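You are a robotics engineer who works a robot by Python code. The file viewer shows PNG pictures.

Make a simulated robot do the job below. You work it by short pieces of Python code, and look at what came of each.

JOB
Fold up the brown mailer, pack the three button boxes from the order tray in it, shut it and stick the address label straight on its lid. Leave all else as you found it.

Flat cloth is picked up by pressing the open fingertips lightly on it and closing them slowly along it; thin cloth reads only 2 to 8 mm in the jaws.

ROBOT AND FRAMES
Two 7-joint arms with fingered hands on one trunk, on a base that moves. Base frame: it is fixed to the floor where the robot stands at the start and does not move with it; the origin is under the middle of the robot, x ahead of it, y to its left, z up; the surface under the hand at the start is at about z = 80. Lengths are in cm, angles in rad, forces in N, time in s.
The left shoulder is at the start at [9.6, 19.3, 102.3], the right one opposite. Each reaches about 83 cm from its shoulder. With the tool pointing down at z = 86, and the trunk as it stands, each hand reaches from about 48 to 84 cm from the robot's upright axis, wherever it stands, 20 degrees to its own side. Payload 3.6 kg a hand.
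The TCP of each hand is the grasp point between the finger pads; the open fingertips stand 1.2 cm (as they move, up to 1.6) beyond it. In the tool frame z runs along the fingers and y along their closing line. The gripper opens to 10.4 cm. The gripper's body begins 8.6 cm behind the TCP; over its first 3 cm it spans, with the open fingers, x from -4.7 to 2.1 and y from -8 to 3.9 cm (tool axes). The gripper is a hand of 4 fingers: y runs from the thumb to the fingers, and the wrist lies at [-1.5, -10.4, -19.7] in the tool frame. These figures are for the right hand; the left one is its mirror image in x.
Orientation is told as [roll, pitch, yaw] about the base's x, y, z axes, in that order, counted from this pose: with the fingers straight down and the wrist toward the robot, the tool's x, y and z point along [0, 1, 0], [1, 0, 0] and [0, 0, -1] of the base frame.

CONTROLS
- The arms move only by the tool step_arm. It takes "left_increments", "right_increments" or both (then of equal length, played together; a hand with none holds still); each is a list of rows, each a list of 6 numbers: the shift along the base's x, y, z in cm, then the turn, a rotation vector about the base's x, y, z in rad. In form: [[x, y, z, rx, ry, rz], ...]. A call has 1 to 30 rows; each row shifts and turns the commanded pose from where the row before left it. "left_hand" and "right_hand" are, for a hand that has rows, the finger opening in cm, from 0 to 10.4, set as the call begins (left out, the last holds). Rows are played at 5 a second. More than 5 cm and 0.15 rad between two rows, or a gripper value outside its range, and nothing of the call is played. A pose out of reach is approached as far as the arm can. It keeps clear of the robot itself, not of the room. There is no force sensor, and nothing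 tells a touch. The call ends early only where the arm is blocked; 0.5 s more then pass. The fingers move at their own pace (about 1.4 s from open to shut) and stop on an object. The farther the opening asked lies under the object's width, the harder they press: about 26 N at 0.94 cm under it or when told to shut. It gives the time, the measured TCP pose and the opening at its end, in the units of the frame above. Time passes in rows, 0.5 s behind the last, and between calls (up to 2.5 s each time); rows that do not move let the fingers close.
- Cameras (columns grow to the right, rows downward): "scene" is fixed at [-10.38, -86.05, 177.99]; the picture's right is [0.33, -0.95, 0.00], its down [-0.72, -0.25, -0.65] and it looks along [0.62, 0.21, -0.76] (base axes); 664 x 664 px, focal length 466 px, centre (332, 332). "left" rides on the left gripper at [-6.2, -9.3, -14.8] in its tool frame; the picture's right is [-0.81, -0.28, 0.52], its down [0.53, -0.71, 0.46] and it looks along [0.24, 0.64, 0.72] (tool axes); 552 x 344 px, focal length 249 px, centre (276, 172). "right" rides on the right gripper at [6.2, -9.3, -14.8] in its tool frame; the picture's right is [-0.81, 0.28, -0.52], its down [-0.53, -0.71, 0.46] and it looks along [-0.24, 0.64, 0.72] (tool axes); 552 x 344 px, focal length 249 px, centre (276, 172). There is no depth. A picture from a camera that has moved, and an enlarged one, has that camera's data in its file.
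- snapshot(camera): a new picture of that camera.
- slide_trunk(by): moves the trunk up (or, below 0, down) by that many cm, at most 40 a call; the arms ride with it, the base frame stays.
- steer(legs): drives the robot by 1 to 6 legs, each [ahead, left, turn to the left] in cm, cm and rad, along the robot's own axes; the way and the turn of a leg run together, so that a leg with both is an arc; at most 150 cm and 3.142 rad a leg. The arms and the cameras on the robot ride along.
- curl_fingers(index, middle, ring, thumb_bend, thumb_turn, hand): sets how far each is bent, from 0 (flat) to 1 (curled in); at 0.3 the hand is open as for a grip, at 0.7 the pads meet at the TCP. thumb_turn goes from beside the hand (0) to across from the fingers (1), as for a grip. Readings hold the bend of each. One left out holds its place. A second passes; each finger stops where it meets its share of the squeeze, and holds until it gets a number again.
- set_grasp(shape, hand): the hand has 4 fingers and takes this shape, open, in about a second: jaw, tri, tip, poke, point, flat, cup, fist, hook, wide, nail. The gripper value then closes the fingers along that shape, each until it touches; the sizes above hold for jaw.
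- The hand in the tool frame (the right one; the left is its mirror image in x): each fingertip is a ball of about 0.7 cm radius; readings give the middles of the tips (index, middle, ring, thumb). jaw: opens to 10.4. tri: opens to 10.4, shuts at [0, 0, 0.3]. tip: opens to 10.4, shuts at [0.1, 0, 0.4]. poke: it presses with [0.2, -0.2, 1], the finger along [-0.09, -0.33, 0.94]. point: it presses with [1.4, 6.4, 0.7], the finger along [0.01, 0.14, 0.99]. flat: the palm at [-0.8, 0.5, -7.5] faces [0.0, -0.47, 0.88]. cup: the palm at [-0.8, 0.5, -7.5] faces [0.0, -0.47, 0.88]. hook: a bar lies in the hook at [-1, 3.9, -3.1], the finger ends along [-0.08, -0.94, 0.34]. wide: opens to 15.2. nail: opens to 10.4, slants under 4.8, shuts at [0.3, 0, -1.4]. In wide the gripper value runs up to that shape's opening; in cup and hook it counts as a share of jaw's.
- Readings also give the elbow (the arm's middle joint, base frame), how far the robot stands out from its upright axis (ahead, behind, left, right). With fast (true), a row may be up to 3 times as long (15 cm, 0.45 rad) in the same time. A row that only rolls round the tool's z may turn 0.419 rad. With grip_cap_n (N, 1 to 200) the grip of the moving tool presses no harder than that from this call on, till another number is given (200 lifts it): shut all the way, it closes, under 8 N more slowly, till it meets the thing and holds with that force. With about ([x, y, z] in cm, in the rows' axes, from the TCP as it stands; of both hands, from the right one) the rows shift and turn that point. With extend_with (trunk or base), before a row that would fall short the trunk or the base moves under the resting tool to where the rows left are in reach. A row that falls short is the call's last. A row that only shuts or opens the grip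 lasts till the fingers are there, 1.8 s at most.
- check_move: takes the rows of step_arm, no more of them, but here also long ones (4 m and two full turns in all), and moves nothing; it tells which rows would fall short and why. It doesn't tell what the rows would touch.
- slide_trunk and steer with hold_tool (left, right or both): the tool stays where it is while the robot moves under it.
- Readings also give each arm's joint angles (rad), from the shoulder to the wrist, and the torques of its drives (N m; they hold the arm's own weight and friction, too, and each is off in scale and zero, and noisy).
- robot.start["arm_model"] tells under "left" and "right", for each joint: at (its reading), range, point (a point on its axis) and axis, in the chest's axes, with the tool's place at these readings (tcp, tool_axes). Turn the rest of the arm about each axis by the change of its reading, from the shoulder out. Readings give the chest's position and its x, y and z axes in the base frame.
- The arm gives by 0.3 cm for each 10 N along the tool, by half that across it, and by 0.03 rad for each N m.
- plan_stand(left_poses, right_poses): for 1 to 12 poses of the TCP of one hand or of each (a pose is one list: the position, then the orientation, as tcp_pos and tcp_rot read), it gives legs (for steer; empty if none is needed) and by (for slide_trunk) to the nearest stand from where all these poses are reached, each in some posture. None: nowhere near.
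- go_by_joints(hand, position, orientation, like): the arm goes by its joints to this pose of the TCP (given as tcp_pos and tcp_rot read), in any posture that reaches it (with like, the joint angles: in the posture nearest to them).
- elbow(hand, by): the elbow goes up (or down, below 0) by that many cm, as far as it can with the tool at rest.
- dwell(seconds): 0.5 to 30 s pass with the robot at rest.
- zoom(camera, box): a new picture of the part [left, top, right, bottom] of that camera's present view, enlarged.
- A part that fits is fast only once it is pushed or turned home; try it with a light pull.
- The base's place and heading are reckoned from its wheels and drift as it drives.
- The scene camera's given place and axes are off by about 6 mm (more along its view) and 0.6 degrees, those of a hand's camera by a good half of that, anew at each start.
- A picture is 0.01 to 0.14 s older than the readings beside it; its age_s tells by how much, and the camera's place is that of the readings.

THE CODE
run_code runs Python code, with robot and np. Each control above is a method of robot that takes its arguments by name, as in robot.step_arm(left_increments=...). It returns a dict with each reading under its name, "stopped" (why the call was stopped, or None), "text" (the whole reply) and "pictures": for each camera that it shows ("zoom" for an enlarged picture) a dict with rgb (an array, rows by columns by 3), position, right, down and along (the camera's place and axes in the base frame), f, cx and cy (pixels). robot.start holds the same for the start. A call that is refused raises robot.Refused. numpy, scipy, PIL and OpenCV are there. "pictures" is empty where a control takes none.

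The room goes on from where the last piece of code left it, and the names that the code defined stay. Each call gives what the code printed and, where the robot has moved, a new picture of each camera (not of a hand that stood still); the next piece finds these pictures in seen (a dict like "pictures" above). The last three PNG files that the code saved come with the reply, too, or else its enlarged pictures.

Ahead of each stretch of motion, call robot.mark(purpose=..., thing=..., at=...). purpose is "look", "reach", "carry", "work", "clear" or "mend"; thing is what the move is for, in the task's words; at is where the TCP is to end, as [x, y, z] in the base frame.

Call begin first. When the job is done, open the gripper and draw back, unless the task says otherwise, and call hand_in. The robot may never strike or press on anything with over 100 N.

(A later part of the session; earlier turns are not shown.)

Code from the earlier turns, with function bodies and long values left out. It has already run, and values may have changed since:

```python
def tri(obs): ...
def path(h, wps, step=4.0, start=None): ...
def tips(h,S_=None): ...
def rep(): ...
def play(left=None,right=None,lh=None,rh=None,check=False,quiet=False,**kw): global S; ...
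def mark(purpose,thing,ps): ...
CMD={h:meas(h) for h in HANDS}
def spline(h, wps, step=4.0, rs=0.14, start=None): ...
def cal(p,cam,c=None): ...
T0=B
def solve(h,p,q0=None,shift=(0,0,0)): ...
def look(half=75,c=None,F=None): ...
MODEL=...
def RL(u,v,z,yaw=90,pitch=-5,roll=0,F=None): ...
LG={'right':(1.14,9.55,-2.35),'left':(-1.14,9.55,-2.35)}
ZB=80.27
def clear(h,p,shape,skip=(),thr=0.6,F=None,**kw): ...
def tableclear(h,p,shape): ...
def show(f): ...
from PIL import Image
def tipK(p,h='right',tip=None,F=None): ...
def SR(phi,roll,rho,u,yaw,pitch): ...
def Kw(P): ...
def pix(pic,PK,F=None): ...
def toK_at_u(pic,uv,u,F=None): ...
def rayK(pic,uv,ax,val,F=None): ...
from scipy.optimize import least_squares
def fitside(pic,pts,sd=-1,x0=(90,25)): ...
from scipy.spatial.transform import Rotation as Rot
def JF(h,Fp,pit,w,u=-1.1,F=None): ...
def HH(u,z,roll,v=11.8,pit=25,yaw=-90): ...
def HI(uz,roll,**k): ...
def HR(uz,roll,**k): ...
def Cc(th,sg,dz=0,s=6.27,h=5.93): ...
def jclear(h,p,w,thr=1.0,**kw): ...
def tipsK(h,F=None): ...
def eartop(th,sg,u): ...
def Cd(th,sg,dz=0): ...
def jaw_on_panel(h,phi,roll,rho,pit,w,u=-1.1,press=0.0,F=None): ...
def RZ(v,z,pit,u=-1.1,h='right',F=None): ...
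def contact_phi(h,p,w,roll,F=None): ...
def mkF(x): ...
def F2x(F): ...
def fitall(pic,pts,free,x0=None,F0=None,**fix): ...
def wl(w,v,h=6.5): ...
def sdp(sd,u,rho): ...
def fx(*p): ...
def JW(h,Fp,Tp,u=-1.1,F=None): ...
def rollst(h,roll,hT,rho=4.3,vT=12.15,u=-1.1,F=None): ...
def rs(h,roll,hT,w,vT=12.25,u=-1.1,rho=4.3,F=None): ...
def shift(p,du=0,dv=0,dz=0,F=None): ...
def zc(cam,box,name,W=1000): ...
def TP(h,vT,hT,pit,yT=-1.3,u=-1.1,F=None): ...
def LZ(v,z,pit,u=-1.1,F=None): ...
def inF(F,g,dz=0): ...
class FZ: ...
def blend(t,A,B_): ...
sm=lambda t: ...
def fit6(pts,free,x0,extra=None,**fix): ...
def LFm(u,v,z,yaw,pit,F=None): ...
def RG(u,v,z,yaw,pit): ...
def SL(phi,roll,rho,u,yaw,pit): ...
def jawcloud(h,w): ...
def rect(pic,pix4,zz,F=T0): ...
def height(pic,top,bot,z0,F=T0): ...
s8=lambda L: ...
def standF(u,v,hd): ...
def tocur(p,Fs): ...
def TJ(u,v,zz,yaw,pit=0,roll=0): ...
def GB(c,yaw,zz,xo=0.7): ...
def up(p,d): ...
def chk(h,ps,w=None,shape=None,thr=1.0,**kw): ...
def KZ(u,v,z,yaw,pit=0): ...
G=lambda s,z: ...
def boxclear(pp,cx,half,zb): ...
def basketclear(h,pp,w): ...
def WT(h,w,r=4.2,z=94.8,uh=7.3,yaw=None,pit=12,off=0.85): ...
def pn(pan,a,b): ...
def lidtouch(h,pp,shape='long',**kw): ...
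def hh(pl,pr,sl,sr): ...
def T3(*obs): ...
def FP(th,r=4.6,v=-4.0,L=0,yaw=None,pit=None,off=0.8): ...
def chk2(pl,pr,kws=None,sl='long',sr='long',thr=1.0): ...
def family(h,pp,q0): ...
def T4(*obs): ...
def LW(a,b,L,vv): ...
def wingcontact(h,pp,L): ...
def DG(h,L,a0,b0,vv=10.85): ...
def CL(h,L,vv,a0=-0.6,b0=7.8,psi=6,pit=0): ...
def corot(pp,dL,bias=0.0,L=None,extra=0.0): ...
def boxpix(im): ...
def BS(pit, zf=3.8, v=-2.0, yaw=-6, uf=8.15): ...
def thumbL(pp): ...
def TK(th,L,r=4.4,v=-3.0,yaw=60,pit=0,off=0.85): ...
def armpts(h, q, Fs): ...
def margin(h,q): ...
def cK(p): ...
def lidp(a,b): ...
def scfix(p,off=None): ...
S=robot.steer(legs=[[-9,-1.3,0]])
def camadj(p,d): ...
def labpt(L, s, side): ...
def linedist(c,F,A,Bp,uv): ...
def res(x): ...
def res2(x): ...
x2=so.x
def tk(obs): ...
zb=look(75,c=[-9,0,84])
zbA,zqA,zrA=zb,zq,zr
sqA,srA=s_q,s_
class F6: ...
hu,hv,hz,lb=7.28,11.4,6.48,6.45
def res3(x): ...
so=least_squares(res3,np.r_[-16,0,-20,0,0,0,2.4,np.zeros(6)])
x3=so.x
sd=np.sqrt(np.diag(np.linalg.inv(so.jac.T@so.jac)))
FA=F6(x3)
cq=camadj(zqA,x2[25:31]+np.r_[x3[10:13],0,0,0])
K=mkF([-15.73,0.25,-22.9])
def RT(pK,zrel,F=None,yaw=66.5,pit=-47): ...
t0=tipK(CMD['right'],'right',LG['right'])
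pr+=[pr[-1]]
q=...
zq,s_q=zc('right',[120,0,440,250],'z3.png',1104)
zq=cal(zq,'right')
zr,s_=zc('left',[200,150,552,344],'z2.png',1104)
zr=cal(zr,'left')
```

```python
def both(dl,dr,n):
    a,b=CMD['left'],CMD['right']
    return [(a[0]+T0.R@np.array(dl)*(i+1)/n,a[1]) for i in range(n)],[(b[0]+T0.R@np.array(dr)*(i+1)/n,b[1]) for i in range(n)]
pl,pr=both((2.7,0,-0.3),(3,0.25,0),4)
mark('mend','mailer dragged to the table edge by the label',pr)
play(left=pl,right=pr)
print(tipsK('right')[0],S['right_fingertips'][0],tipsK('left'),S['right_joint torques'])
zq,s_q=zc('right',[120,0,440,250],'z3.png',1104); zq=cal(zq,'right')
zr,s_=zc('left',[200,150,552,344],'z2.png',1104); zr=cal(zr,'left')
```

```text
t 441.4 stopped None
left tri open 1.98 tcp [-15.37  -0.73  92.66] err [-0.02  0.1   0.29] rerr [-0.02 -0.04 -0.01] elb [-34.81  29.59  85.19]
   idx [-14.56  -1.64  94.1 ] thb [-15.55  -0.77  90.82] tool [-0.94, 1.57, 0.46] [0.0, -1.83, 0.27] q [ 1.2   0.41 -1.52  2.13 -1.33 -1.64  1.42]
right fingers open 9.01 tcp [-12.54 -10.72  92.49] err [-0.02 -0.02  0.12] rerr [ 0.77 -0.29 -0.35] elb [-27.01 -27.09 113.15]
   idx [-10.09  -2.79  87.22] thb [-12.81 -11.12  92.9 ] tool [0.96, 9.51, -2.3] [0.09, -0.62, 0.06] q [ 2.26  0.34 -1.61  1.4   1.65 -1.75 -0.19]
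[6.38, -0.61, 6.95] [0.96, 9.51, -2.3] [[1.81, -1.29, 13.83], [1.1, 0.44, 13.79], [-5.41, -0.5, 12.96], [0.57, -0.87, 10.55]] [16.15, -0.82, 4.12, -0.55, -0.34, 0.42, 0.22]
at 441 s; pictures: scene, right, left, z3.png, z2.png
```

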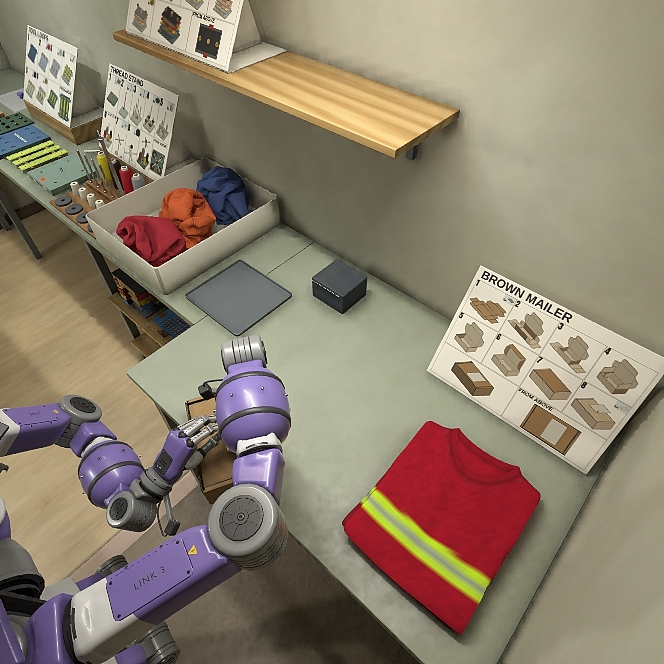

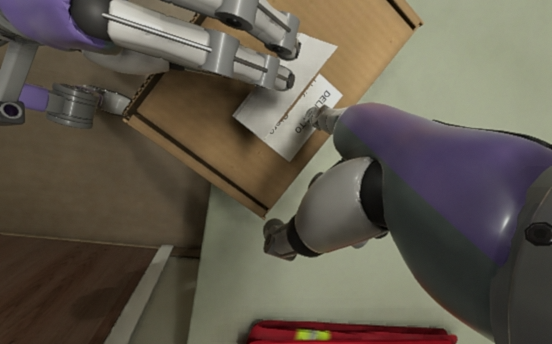

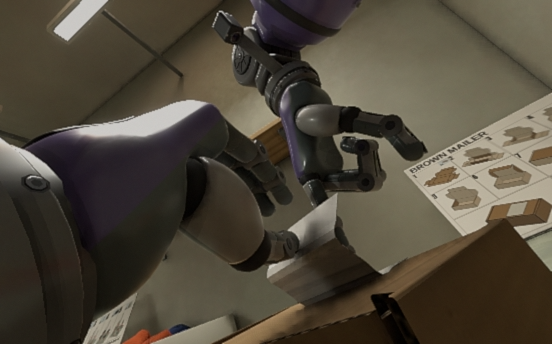

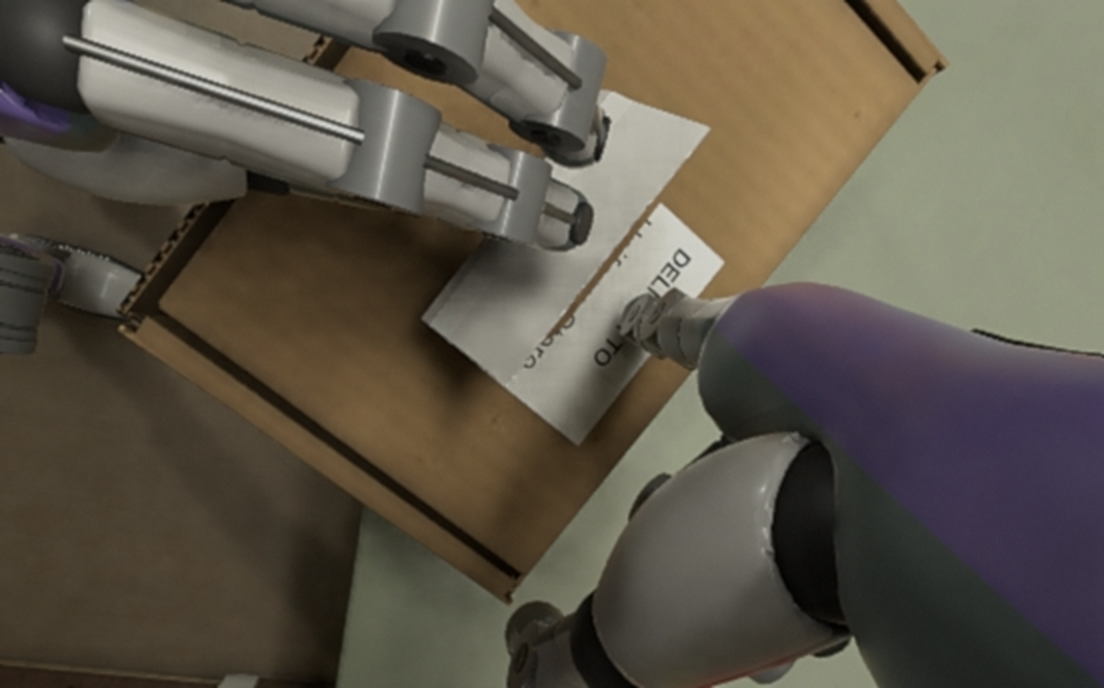

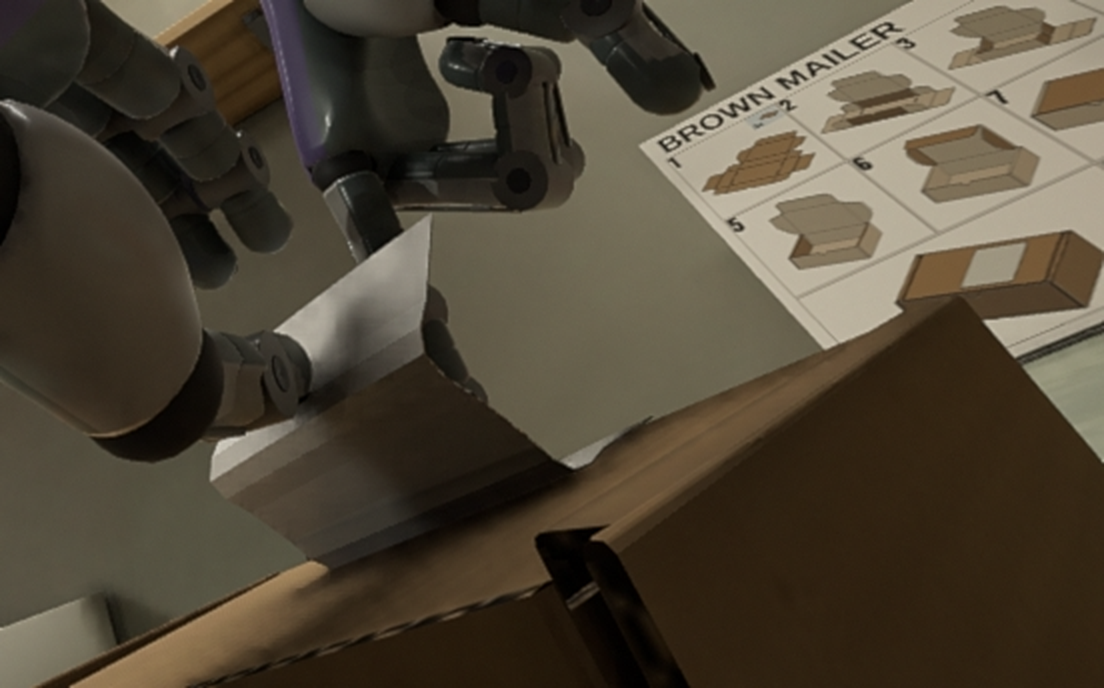

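```python
def fitq(pic,s,pts,x0,verbose=True):
    def f(x):
        F=mkF(x); return np.concatenate([w*(pix(pic,P,F)-np.array(uv)/s) for P,uv,w in pts])
    so=least_squares(f,x0)
    if verbose: print('robot-frame pose',np.round(so.x,2),np.round(so.fun,1))
    return mkF(so.x)
t=ZB+hz
MP={'BL':(hu,hv,t),'BR':(hu,-hv,t),'FR':(-hu,-hv,t),'FL':(-hu,hv,t),'lBL':(hu-.35,10.2,ZB+lb),'lBR':(hu-.35,-10.2,ZB+lb),'lFR':(hu-14.1,-10.2,ZB+5.9),'lFL':(hu-14.1,10.2,ZB+5.9)}
K=fitq(zq,s_q,[(MP['BL'],(946,64),1),(MP['BR'],(509,603),1),(MP['FR'],(120,327),1),(MP['lBL'],(922,82),.4),(MP['lBR'],(521,577),.4),(MP['lFR'],(160,305),.4)],F2x(K))
print('label far',[rayK(zq,np.array(uv)/s_q,2,ZB+6.42) for uv in [(723,262),(579,445)]])
print('finger',tipsK('right')[0],'left',tipsK('left'))
for n in ('FL','BL','BR','FR'): print(n,np.round(T0.l(K.w(MP[n])),1))
for n,a,b in [('tabR',(512,385),(430,215)),('hinge2R',(422,319),(424,352))]:
    X,e=tri([(zq,a[0]/s_q,a[1]/s_q),(camadj(zr,np.array([-0.08,0.18,0.1,0,0,0])),b[0]/s_,b[1]/s_)]); print(n,np.round(K.l(X)-[0,0,ZB],2),np.round(e,2))
```

```text
robot-frame pose [-13.7    0.64 -28.29] [ 0.7 -0.2 -0.3  0.1 -0.5  0.3 -1.3  0.8  0.3 -1.4  1.1  0.2]
label far [array([ 5.61,  1.91, 86.69]), array([ 5.71, -5.67, 86.69])]
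finger [4.81, -1.31, 6.95] left [[0.32, -2.41, 13.83], [-0.55, -0.76, 13.79], [-6.94, -2.31, 12.96], [-0.96, -2.12, 10.55]]
FL [-14.7  14.1  86.8]
BL [-1.9  7.2 86.8]
BR [-12.7 -12.9  86.8]
FR [-25.5  -6.   86.8]
tabR [ 1.87 -5.56 12.07] [0.07 0.07]
hinge2R [-0.74 -5.69  9.21] [0.04 0.04]
at 441 s; pictures: none, as the robot has not moved
```

```python
th=np.array(tipsK('left')[3]); c0=CMD['left']
def LT_(p): return (c0[0]+K.R@(np.array(p)-th),c0[1])
pl=[LT_((-1.4,-2.12,10.55)),LT_((-1.8,-2.12,10.5)),LT_((-2.0,-2.12,10.45))]
pr=[RT((4.75,-1.4),7.6,pit=-49),RT((4.0,-1.7),8.0,pit=-53),RT((3.0,-1.9),7.7,pit=-55),RT((3.0,-1.9),7.15,pit=-55),RT((3.0,-1.9),6.75,pit=-55),RT((3.0,-1.9),6.4,pit=-55)]
q=np.array(S['right_joint angles'])
for i,p in enumerate(pr):
    q,e,el=solve('right',p,q); print(round(e,1),np.round(q,2),hh(pl[min(i,2)],p,'jaw','lt'))
print(hh(LT_((-4,-2.12,12.5)),pr[-1],'jaw','lt'))
q,e,el=solve('left',LT_((-4,-2.12,12.5)),np.array(S['left_joint angles'])); print(e,np.round(q,2))
```

```text
0.0 [ 2.28  0.3  -1.62  1.35  1.66 -1.8  -0.21] 3.6
0.0 [ 2.3   0.25 -1.63  1.32  1.67 -1.86 -0.19] 3.3
0.0 [ 2.3   0.24 -1.64  1.34  1.68 -1.88 -0.16] 2.4
0.0 [ 2.29  0.24 -1.65  1.34  1.67 -1.87 -0.16] 2.5
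0.0 [ 2.29  0.24 -1.65  1.34  1.67 -1.87 -0.16] 2.5
0.0 [ 2.28  0.24 -1.66  1.35  1.66 -1.86 -0.15] 2.6
4.1
0.0008558397891553866 [ 1.18  0.44 -1.55  2.25 -1.38 -1.68  1.32]
at 441 s; pictures: none, as the robot has not moved
```

```python
pr2=[CMD['right']]+pr
mark('mend','address label clinging to the thumb',pr2)
play(left=pl,right=pr2)
print(tipsK('right')[0],S['right_fingertips'][0],tipsK('left'),S['right_joint torques'])
zq,s_q=zc('right',[120,0,440,250],'z3.png',1104); zq=cal(zq,'right')
zr,s_=zc('left',[200,150,552,344],'z2.png',1104); zr=cal(zr,'left')
```

```text
t 443.2 stopped None
left tri open 1.93 tcp [-16.24  -0.3   92.51] err [0.02 0.03 0.24] rerr [-0.01  0.02 -0.12] elb [-34.97  30.11  85.21]
   idx [-15.43  -1.21  93.95] thb [-16.39  -0.35  90.75] tool [-0.94, 1.57, 0.46] [-0.01, -1.75, 0.28] q [ 1.2   0.42 -1.55  2.15 -1.35 -1.66  1.41]
right fingers open 8.74 tcp [-13.88  -9.64  93.63] err [-0.01  0.06  0.49] rerr [ 1.82 -1.26 -0.61] elb [-26.63 -24.27 114.2 ]
   idx [-11.93  -2.65  87.53] thb [-14.14  -9.98  94.09] tool [1.12, 9.19, -2.04] [0.09, -0.62, 0.06] q [ 2.33  0.25 -1.7   1.37  1.71 -1.8  -0.14]
[3.12, -2.05, 7.26] [1.12, 9.19, -2.04] [[-0.65, -2.45, 13.68], [-1.51, -0.79, 13.64], [-7.91, -2.33, 12.82], [-1.9, -2.15, 10.48]] [12.38, -0.16, 1.99, -0.4, -0.18, -0.16, 0.16]
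at 443 s; pictures: scene, right, left, z3.png, z2.png
```

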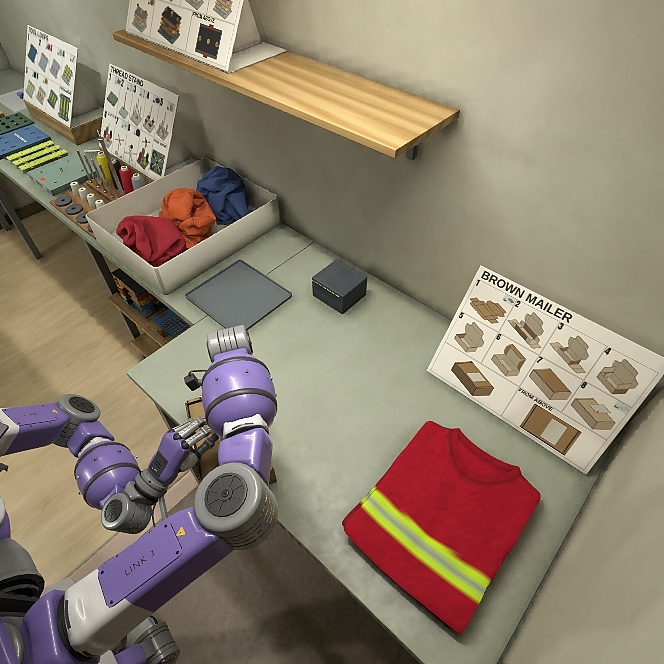

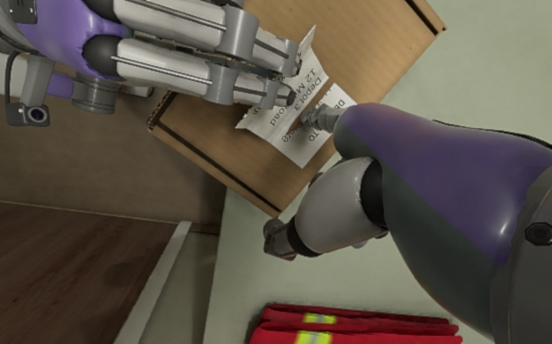

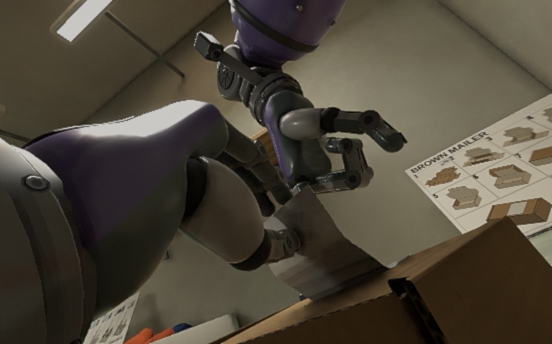

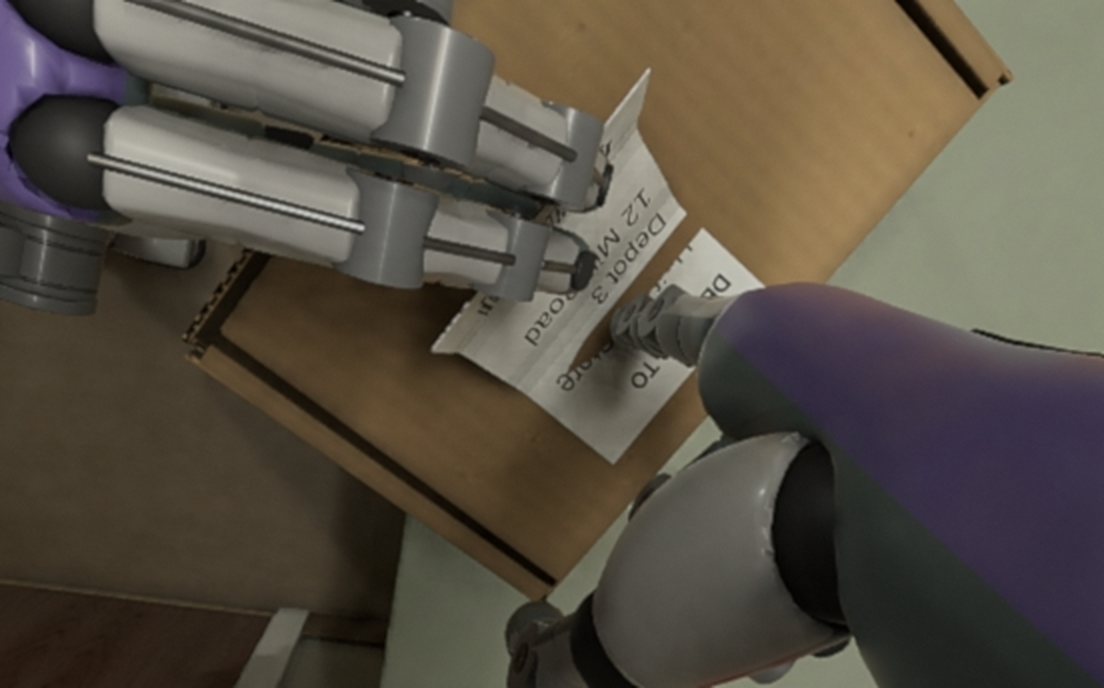

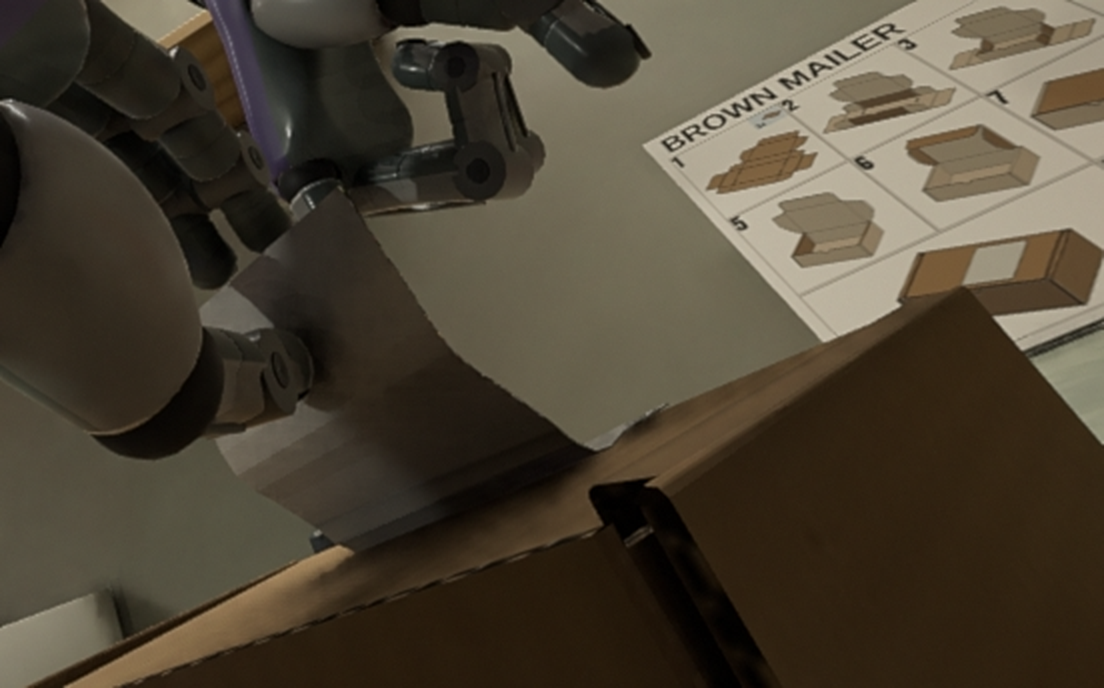

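```python
c0=CMD['left']; d=K.R@np.array([-np.cos(np.radians(45)),0,np.sin(np.radians(45))])
pl=[(c0[0]+d*s,c0[1]) for s in (0.5,1.0,1.5,2.0)]
mark('mend','address label clinging to the thumb',pl)
play(left=pl)
print(tipsK('right')[0],S['right_fingertips'][0],tipsK('left'),S['right_joint torques'],S['left_joint torques'])
zq,s_q=zc('right',[120,0,440,250],'z3.png',1104); zq=cal(zq,'right')
zr,s_=zc('left',[200,150,552,344],'z2.png',1104); zr=cal(zr,'left')
```

```text
t 444.8 stopped None
left tri open 1.8 tcp [-17.56   0.51  93.85] err [-0.05  0.17  0.17] rerr [-0.03  0.02 -0.06] elb [-34.96  30.62  85.29]
   idx [-16.75  -0.41  95.29] thb [-17.71   0.45  92.09] tool [-0.94, 1.57, 0.46] [-0.01, -1.75, 0.28] q [ 1.19  0.43 -1.55  2.23 -1.36 -1.67  1.35]
right fingers open 9.13 tcp [-14.    -9.41  93.52] err [-0.13  0.29  0.38] rerr [ 1.92 -1.18 -0.18] elb [-26.45 -24.55 114.72]
   idx [-11.9   -1.78  87.33] thb [-14.25  -9.77  93.98] tool [1.18, 9.66, -2.5] [0.09, -0.62, 0.06] q [ 2.33  0.25 -1.7   1.37  1.71 -1.8  -0.14]
[2.73, -1.27, 7.06] [1.18, 9.66, -2.5] [[-2.19, -2.36, 15.02], [-3.06, -0.71, 14.98], [-9.45, -2.26, 14.16], [-3.44, -2.06, 11.82]] [14.19, 0.14, 1.41, -1.1, -0.86, -0.41, 0.24] [11.51, -0.69, 4.15, 3.18, -0.73, 0.31, 0.01]
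at 445 s; pictures: scene, right, left, z3.png, z2.png
```

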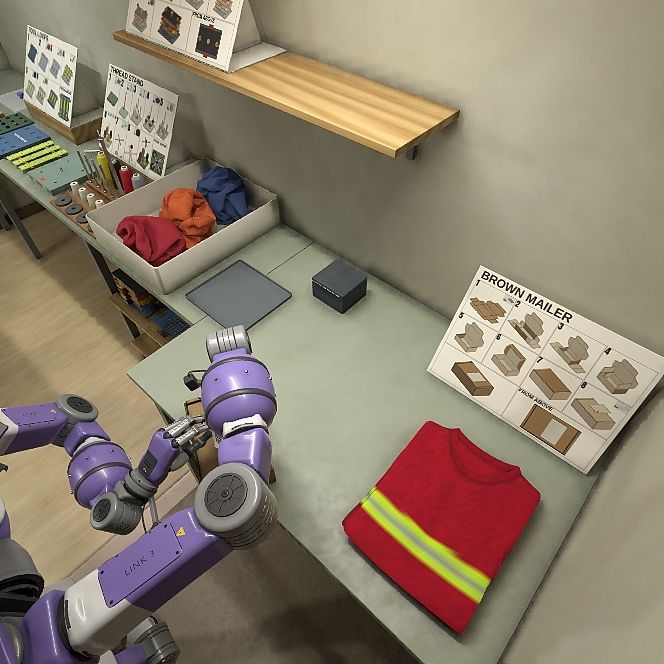

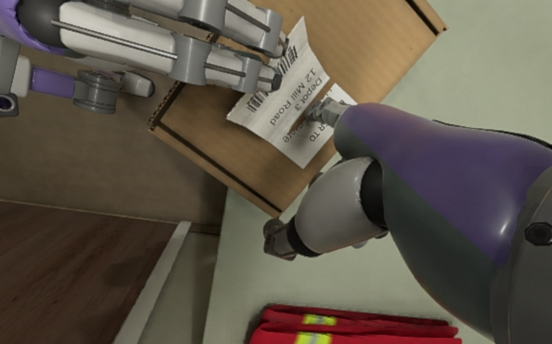

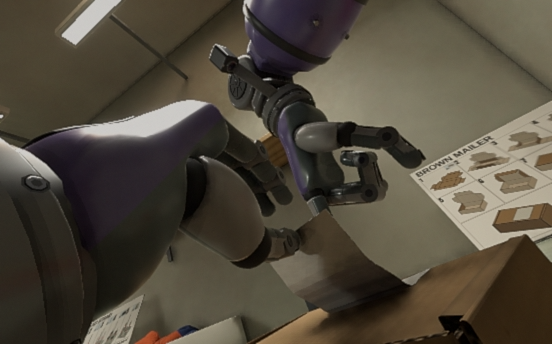

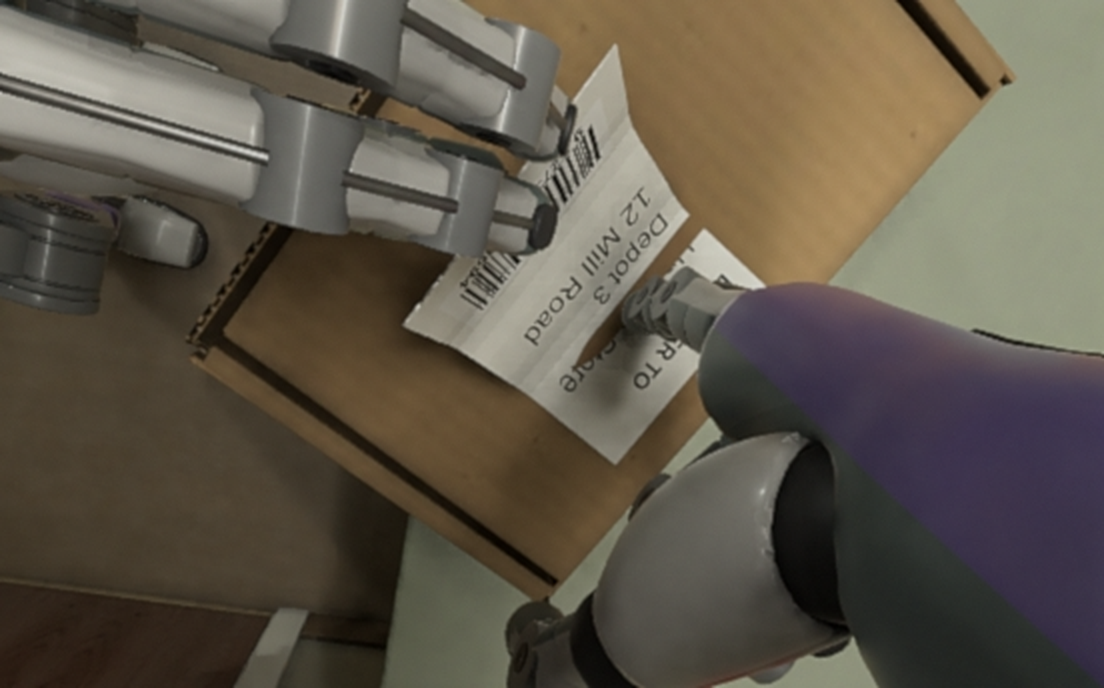

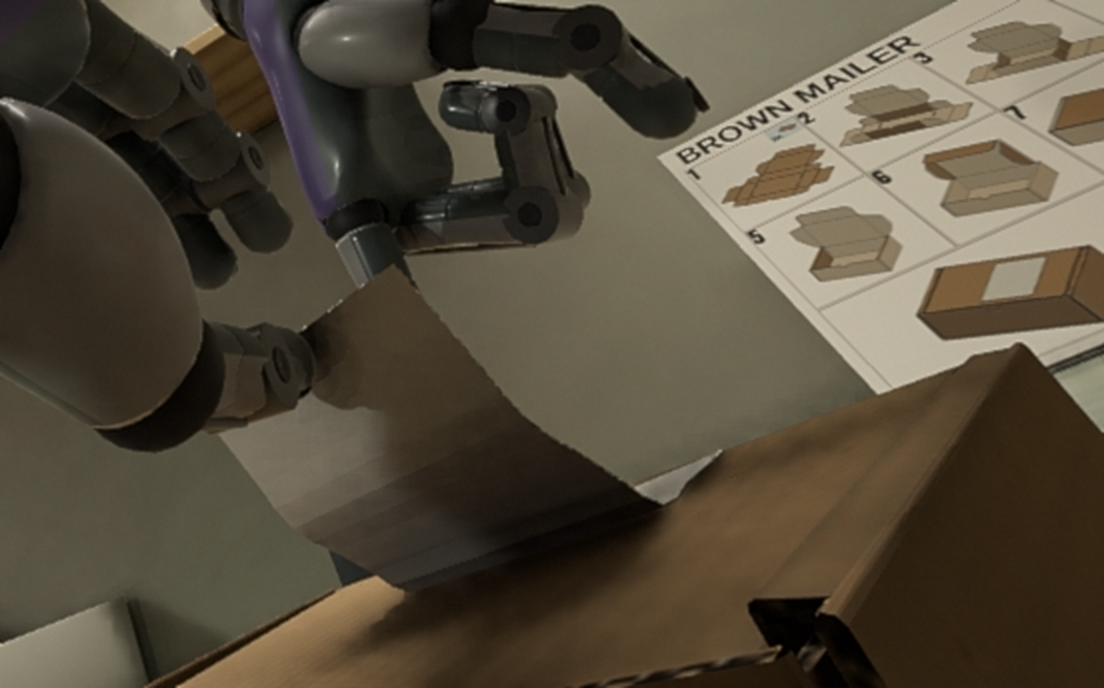

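```python
c0=CMD['left']; d=K.R@np.array([-np.cos(np.radians(25)),0,np.sin(np.radians(25))])
pl=[(c0[0]+d*s,c0[1]) for s in (0.7,1.4,2.2)]
mark('mend','address label clinging to the thumb',pl)
play(left=pl)
print(tipsK('right')[0],S['right_fingertips'][0],tipsK('left'),S['right_joint torques'],S['left_joint torques'])
zq,s_q=zc('right',[120,0,440,250],'z3.png',1104); zq=cal(zq,'right')
zr,s_=zc('left',[200,150,552,344],'z2.png',1104); zr=cal(zr,'left')
```

```text
t 445.9 stopped None
left tri open 1.8 tcp [-19.41   1.29  94.73] err [-0.15  0.01  0.12] rerr [-0.05 -0.04 -0.35] elb [-35.83  31.26  84.82]
   idx [-18.61   0.38  96.17] thb [-19.57   1.24  92.97] tool [-0.94, 1.57, 0.46] [-0.01, -1.75, 0.28] q [ 1.17  0.45 -1.56  2.3  -1.4  -1.69  1.29]
right fingers open 9.22 tcp [-14.02  -9.72  93.54] err [-0.15 -0.02  0.4 ] rerr [ 1.45 -1.24 -0.48] elb [-26.66 -24.6  114.71]
   idx [-11.86  -2.12  87.21] thb [-14.28 -10.06  94.  ] tool [1.18, 9.74, -2.47] [0.09, -0.62, 0.06] q [ 2.33  0.26 -1.7   1.37  1.71 -1.8  -0.14]
[2.93, -1.56, 6.94] [1.18, 9.74, -2.47] [[-4.2, -2.56, 15.9], [-5.06, -0.9, 15.86], [-11.46, -2.41, 15.03], [-5.45, -2.25, 12.7]] [14.16, -1.35, 2.52, -0.65, -0.18, 0.43, 0.17] [10.56, -0.5, 3.82, 3.45, -0.74, 0.39, 0.02]
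at 446 s; pictures: scene, left, z3.png, z2.png
```

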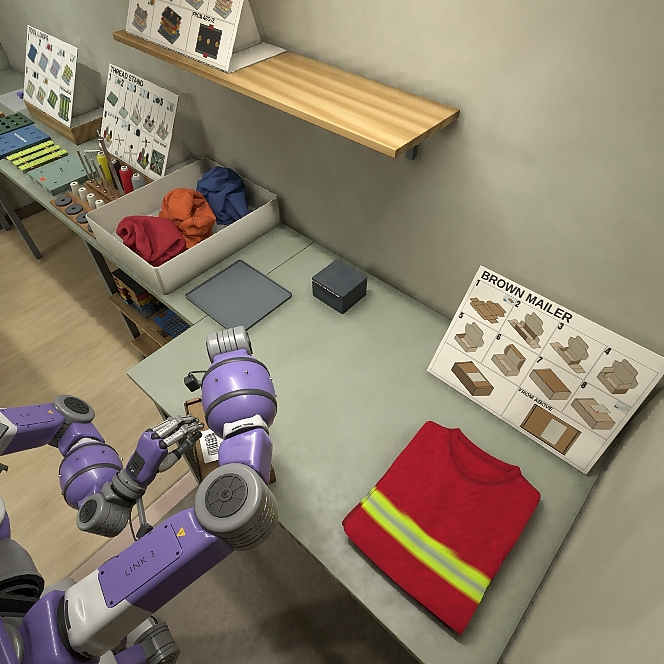

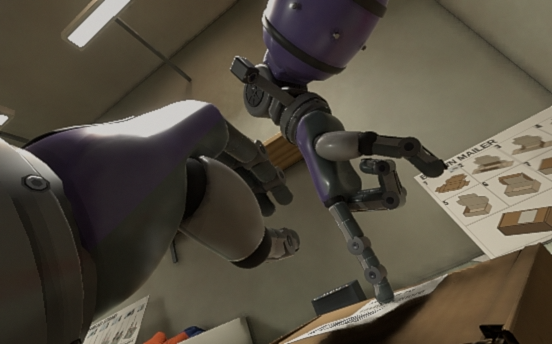

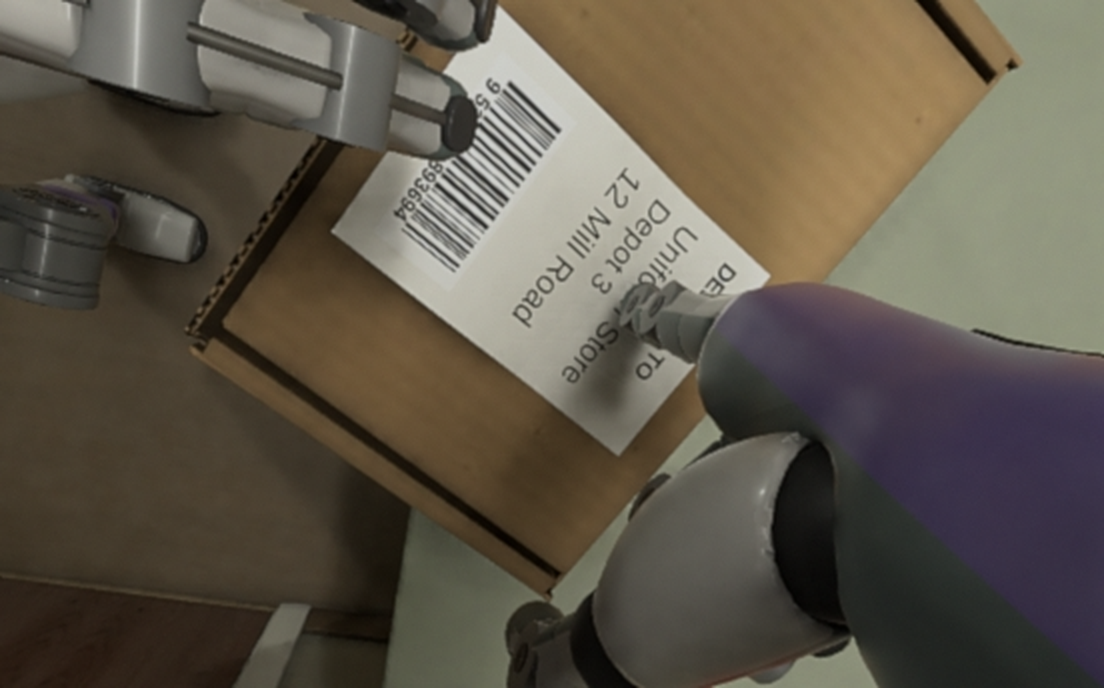

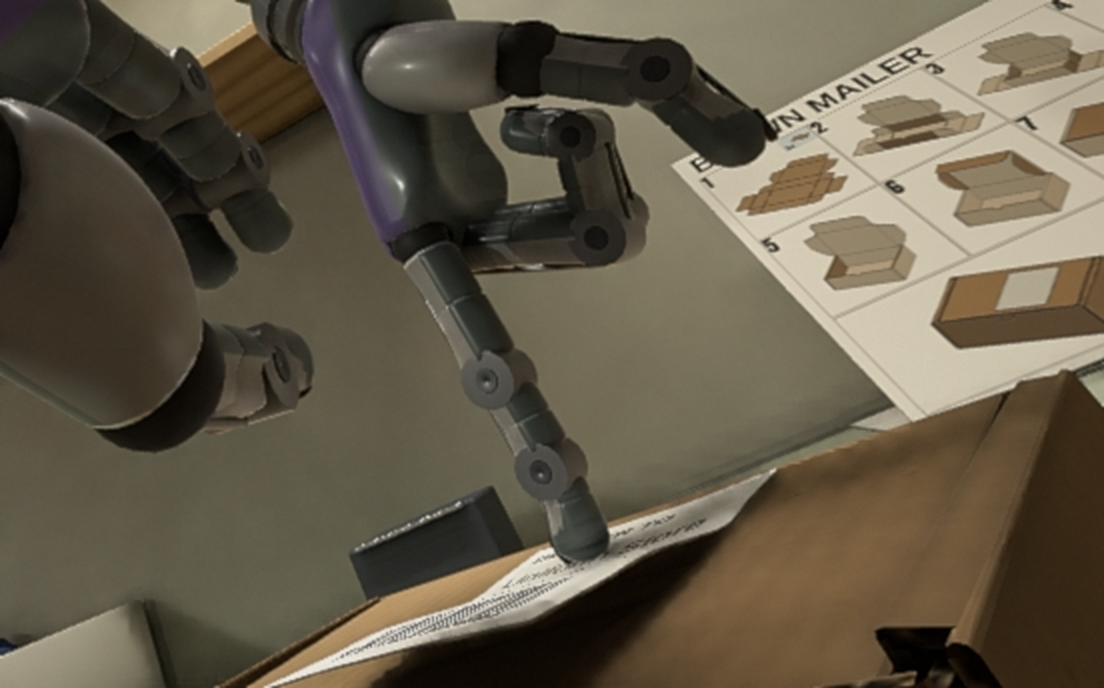

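```python
K=fitq(zq,s_q,[(MP['BL'],(1020,64),1),(MP['BR'],(548,600),1),(MP['FR'],(190,350),1),(MP['lBL'],(992,84),.4),(MP['lBR'],(560,574),.4),(MP['lFR'],(223,325),.4)],F2x(K))
print('label',[rayK(zq,np.array(uv)/s_q,2,ZB+6.42) for uv in [(770,276),(619,456)]],[rayK(zq,np.array((331,231))/s_q,2,ZB+z_) for z_ in (6.1,7.0)])
print(tipsK('left'))
qL=np.array(S['left_joint angles'])
for yw in (26,16):
  for pt in (58,66):
    out=[]
    for u in (-10,0):
        p=KZ(u,-4.3,4.3,yw,pt); q,e,el=solve('left',p,qL); MODEL['jaw']=jawcloud('left',0.3); out.append((round(e,1),np.round(el,0).tolist(),np.round(q,2).tolist(),tableclear('left',p,'jaw')))
    print(yw,pt,out)
```

```text
robot-frame pose [-13.79   0.72 -27.62] [-1.7  0.4  0.7 -1.1  0.8 -0.7 -2.3  1.2  0.6 -1.1  1.8  0.1]
label [array([ 5.67,  1.98, 86.69]), array([ 5.76, -5.73, 86.69])] [array([-6.02, -5.86, 86.37]), array([-5.87, -5.77, 87.27])]
[[-4.12, -2.54, 15.9], [-4.96, -0.87, 15.86], [-11.38, -2.31, 15.03], [-5.36, -2.22, 12.7]]
26 58 [(np.float64(0.0), [-41.0, 32.0, 82.0], [0.98, 0.45, -1.65, 2.3, -1.33, -1.77, 1.32], 6.6), (np.float64(0.0), [-36.0, 28.0, 84.0], [1.13, 0.34, -1.5, 2.07, -1.09, -1.65, 1.39], 2.4)]
26 66 [(np.float64(0.0), [-41.0, 32.0, 82.0], [0.99, 0.46, -1.7, 2.2, -1.47, -1.76, 1.4], 6.6), (np.float64(0.0), [-36.0, 28.0, 84.0], [1.13, 0.34, -1.55, 1.98, -1.24, -1.64, 1.48], 1.9)]
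16 58 [(np.float64(0.0), [-40.0, 36.0, 85.0], [1.04, 0.59, -1.7, 2.37, -1.27, -1.62, 1.42], 6.5), (np.float64(0.0), [-35.0, 32.0, 86.0], [1.19, 0.47, -1.54, 2.15, -1.02, -1.49, 1.47], 2.4)]
16 66 [(np.float64(0.0), [-40.0, 36.0, 85.0], [1.04, 0.59, -1.74, 2.27, -1.44, -1.62, 1.52], 6.6), (np.float64(0.0), [-35.0, 32.0, 85.0], [1.19, 0.47, -1.6, 2.06, -1.2, -1.5, 1.58], 1.9)]
at 446 s; pictures: none, as the robot has not moved
```

```python
pl=spline('left',[KZ(-9.3,-3.3,12.0,22,70),KZ(-10.4,-4.2,7.0,18,62),KZ(-9.9,-4.3,4.3,17,60)],step=3.0)
n0=len(pl)
pl+=path('left',[KZ(0.9,-4.3,4.3,17,60)],step=1.4,start=pl[-1])
pr=spline('right',[RT((3.0,-1.9),8.6,pit=-53),RL(-8.5,-3.2,ZB+10.5,66.5,-45,F=T0),RL(-4.5,-4.5,ZB+10.5,66.5,-36,F=T0)],step=1.2)
print(n0,len(pl),len(pr))
chk('left',pl[:n0+1],w=1.0,thr=1.0)
MODEL['jaw']=jawcloud('left',0.5)
n=max(len(pl),len(pr)); print([hh(pl[min(i,len(pl)-1)],pr[min(i,len(pr)-1)],'jaw','lt') for i in range(n)])
r=play(left=pl,right=pr,check=True)
```

```text
5 13 9
0 [-7.8 -2.7 93.6] e 0.0 q [ 1.12  0.49 -1.62  2.38 -1.43 -1.7   1.26] elb [-37.  32.  85.] ({}, 11.9)
1 [-9.4 -3.3 92.1] e 0.0 q [ 1.09  0.52 -1.66  2.42 -1.42 -1.69  1.26] elb [-38.  33.  84.] ({}, 11.3)
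2 [-10.1  -3.9  89.8] e 0.0 q [ 1.06  0.54 -1.69  2.42 -1.39 -1.68  1.3 ] elb [-39.  34.  84.] ({}, 9.9)
3 [-10.4  -4.2  87.1] e 0.0 q [ 1.04  0.57 -1.7   2.4  -1.35 -1.66  1.36] elb [-39.  35.  84.] ({}, 8.3)
4 [-9.9 -4.3 84.6] e 0.0 q [ 1.04  0.58 -1.71  2.34 -1.31 -1.64  1.43] elb [-40.  35.  84.] ({'f': (0.7, 21)}, 6.6)
5 [-8.5 -4.3 84.6] e 0.03 q [ 1.06  0.56 -1.68  2.32 -1.27 -1.62  1.44] elb [-39.  35.  84.] ({'f': (-0.7, 21), 'lid': (0.4, 20), 'flap': (0.1, 21)}, 5.5)
[8.6, 10.2, 11.9, 13.8, 14.8, 14.6, 14.3, 14.0, 13.7, 12.4, 11.1, 9.8, 8.5]
13 rows: every row is in reach
left fingertips at the last pose, as now bent (base frame): [[26.5, -52.4, 85.9], [27.5, -50.9, 85.9], [23.2, -46.0, 86.9], [25.6, -50.7, 83.1]]
right fingertips at the last pose, as now bent (base frame): [[35.4, -56.0, 90.8], [32.0, -62.0, 99.5], [33.2, -63.0, 100.1], [28.9, -63.5, 94.8]]
at 446 s; pictures: scene
```

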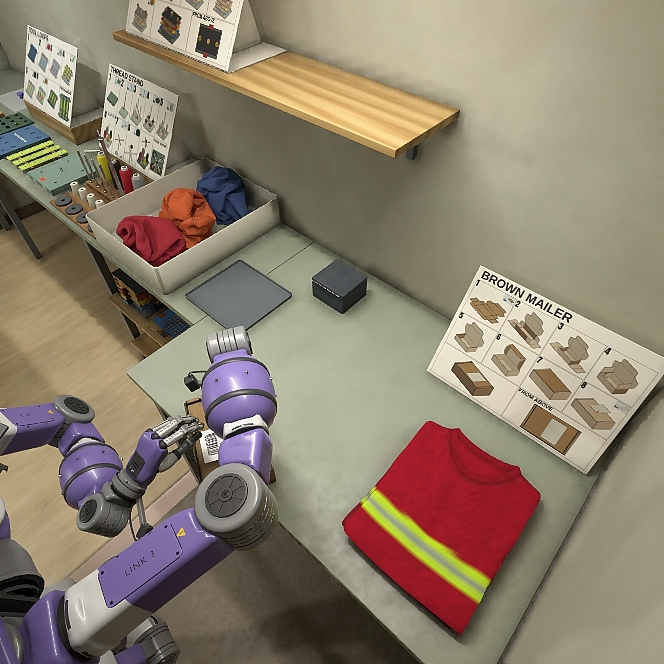

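```python
mark('mend','mailer overhanging the table edge',pl)
play(left=pl[:9],right=pr,lh=0.4)
pl_rest=pl[9:]
print(tipsK('left'))
zq,s_q=zc('right',[0,0,440,300],'z3.png',1104); zq=cal(zq,'right')
```

```text
t 448.2 stopped None
left tri open 0.51 tcp [-19.81  -1.03  84.88] err [-0.05 -0.03  0.31] rerr [ 0.15  0.04 -0.35] elb [-37.1   33.14  84.8 ]
   idx [-19.06  -2.11  85.55] thb [-20.09  -1.01  83.79] tool [-0.91, 1.05, 0.48] [-0.03, -1.08, 0.3] q [ 1.13  0.52 -1.62  2.24 -1.16 -1.57  1.46]
right fingers open 9.14 tcp [ -7.32 -13.41  94.5 ] err [-0.24 -0.11  0.02] rerr [ 0.23 -0.51 -0.56] elb [-27.62 -28.43 113.7 ]
   idx [-4.58 -4.54 90.92] thb [ -7.63 -13.87  94.81] tool [1.14, 9.57, -2.46] [0.09, -0.62, 0.06] q [ 2.31  0.39 -1.6   1.22  1.7  -1.63 -0.41]
[[-3.36, -4.95, 5.28], [-3.97, -3.25, 5.24], [-10.08, -3.38, 6.74], [-4.79, -4.46, 3.52]]
at 448 s; pictures: scene, right, left, z3.png
```

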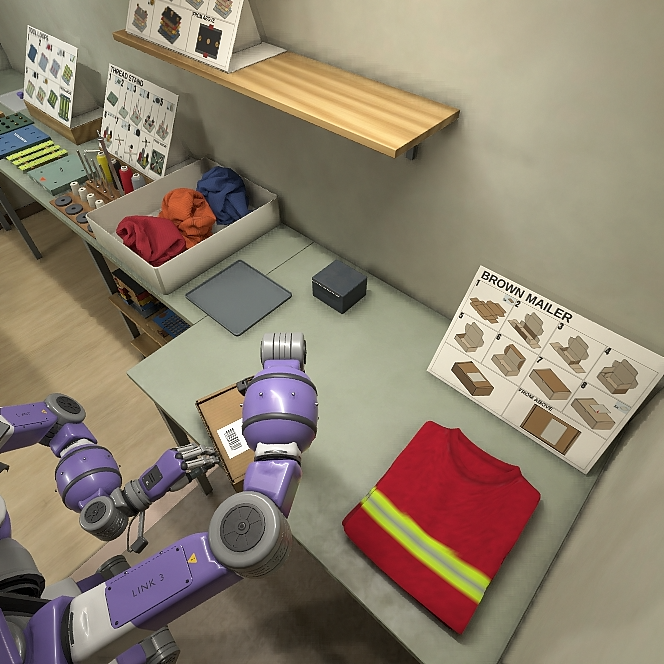

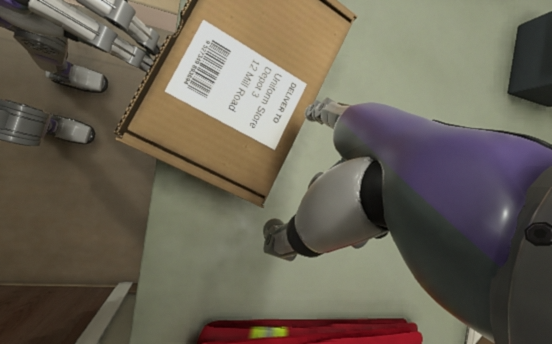

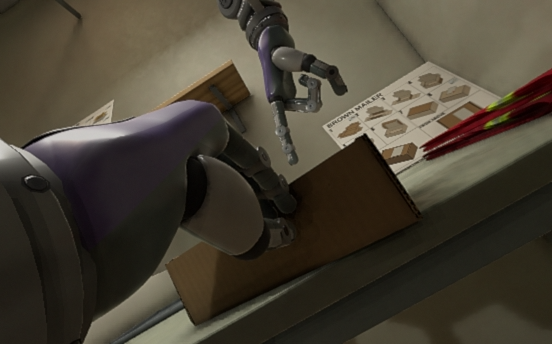

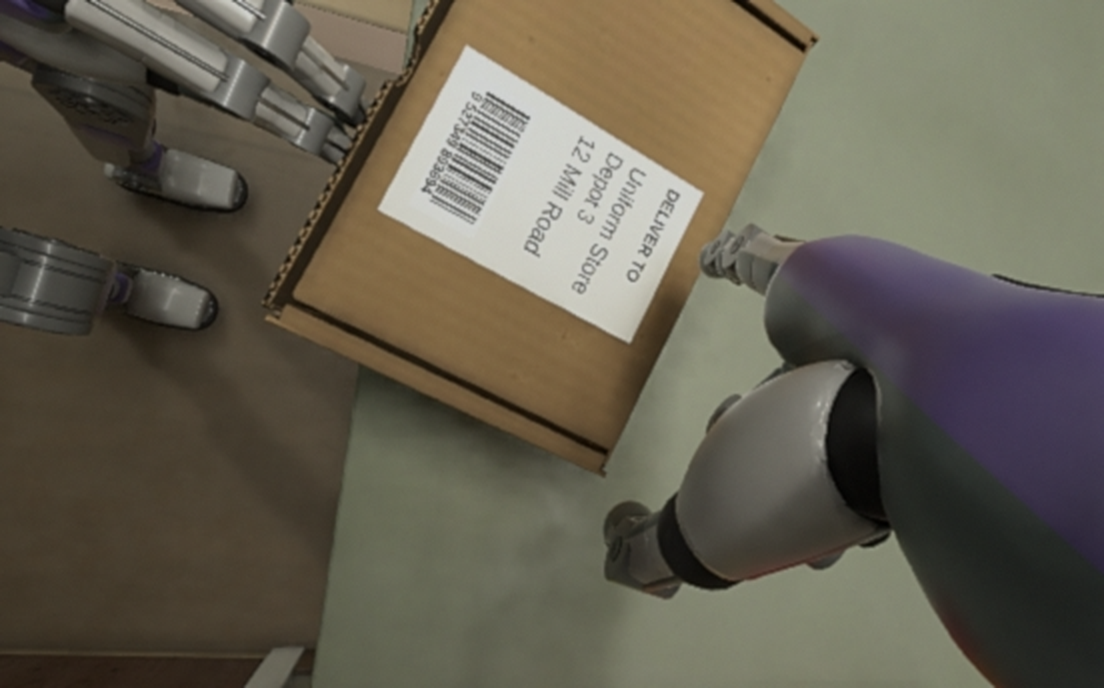

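```python
mark('mend','mailer overhanging the table edge',pl_rest)
play(left=pl_rest)
zq,s_q=zc('right',[60,0,440,260],'z3.png',1104); zq=cal(zq,'right')
zb=look(62,c=[9,0,84]); Image.fromarray(zb['rgb']).resize((1000,1000),Image.LANCZOS).save('z1.png')
```

```text
t 449.3 stopped None
left tri open 0.5 tcp [-15.09  -3.49  84.77] err [-0.11  0.01  0.2 ] rerr [ 0.24  0.02 -0.09] elb [-34.76  30.92  85.36]
   idx [-14.39  -4.41  85.35] thb [-15.37  -3.46  83.68] tool [-0.77, 0.93, 0.45] [-0.03, -1.08, 0.3] q [ 1.21  0.45 -1.55  2.11 -1.04 -1.5   1.5 ]
right fingers open 9.14 tcp [ -7.35 -13.42  94.49] err [-0.27 -0.11  0.01] rerr [ 0.23 -0.51 -0.56] elb [-27.84 -28.46 113.72]
   idx [-4.62 -4.55 90.91] thb [ -7.66 -13.87  94.8 ] tool [1.14, 9.57, -2.46] [0.09, -0.62, 0.06] q [ 2.31  0.39 -1.6   1.23  1.7  -1.63 -0.41]
at 449 s; pictures: scene, left, z3.png, z1.png
```

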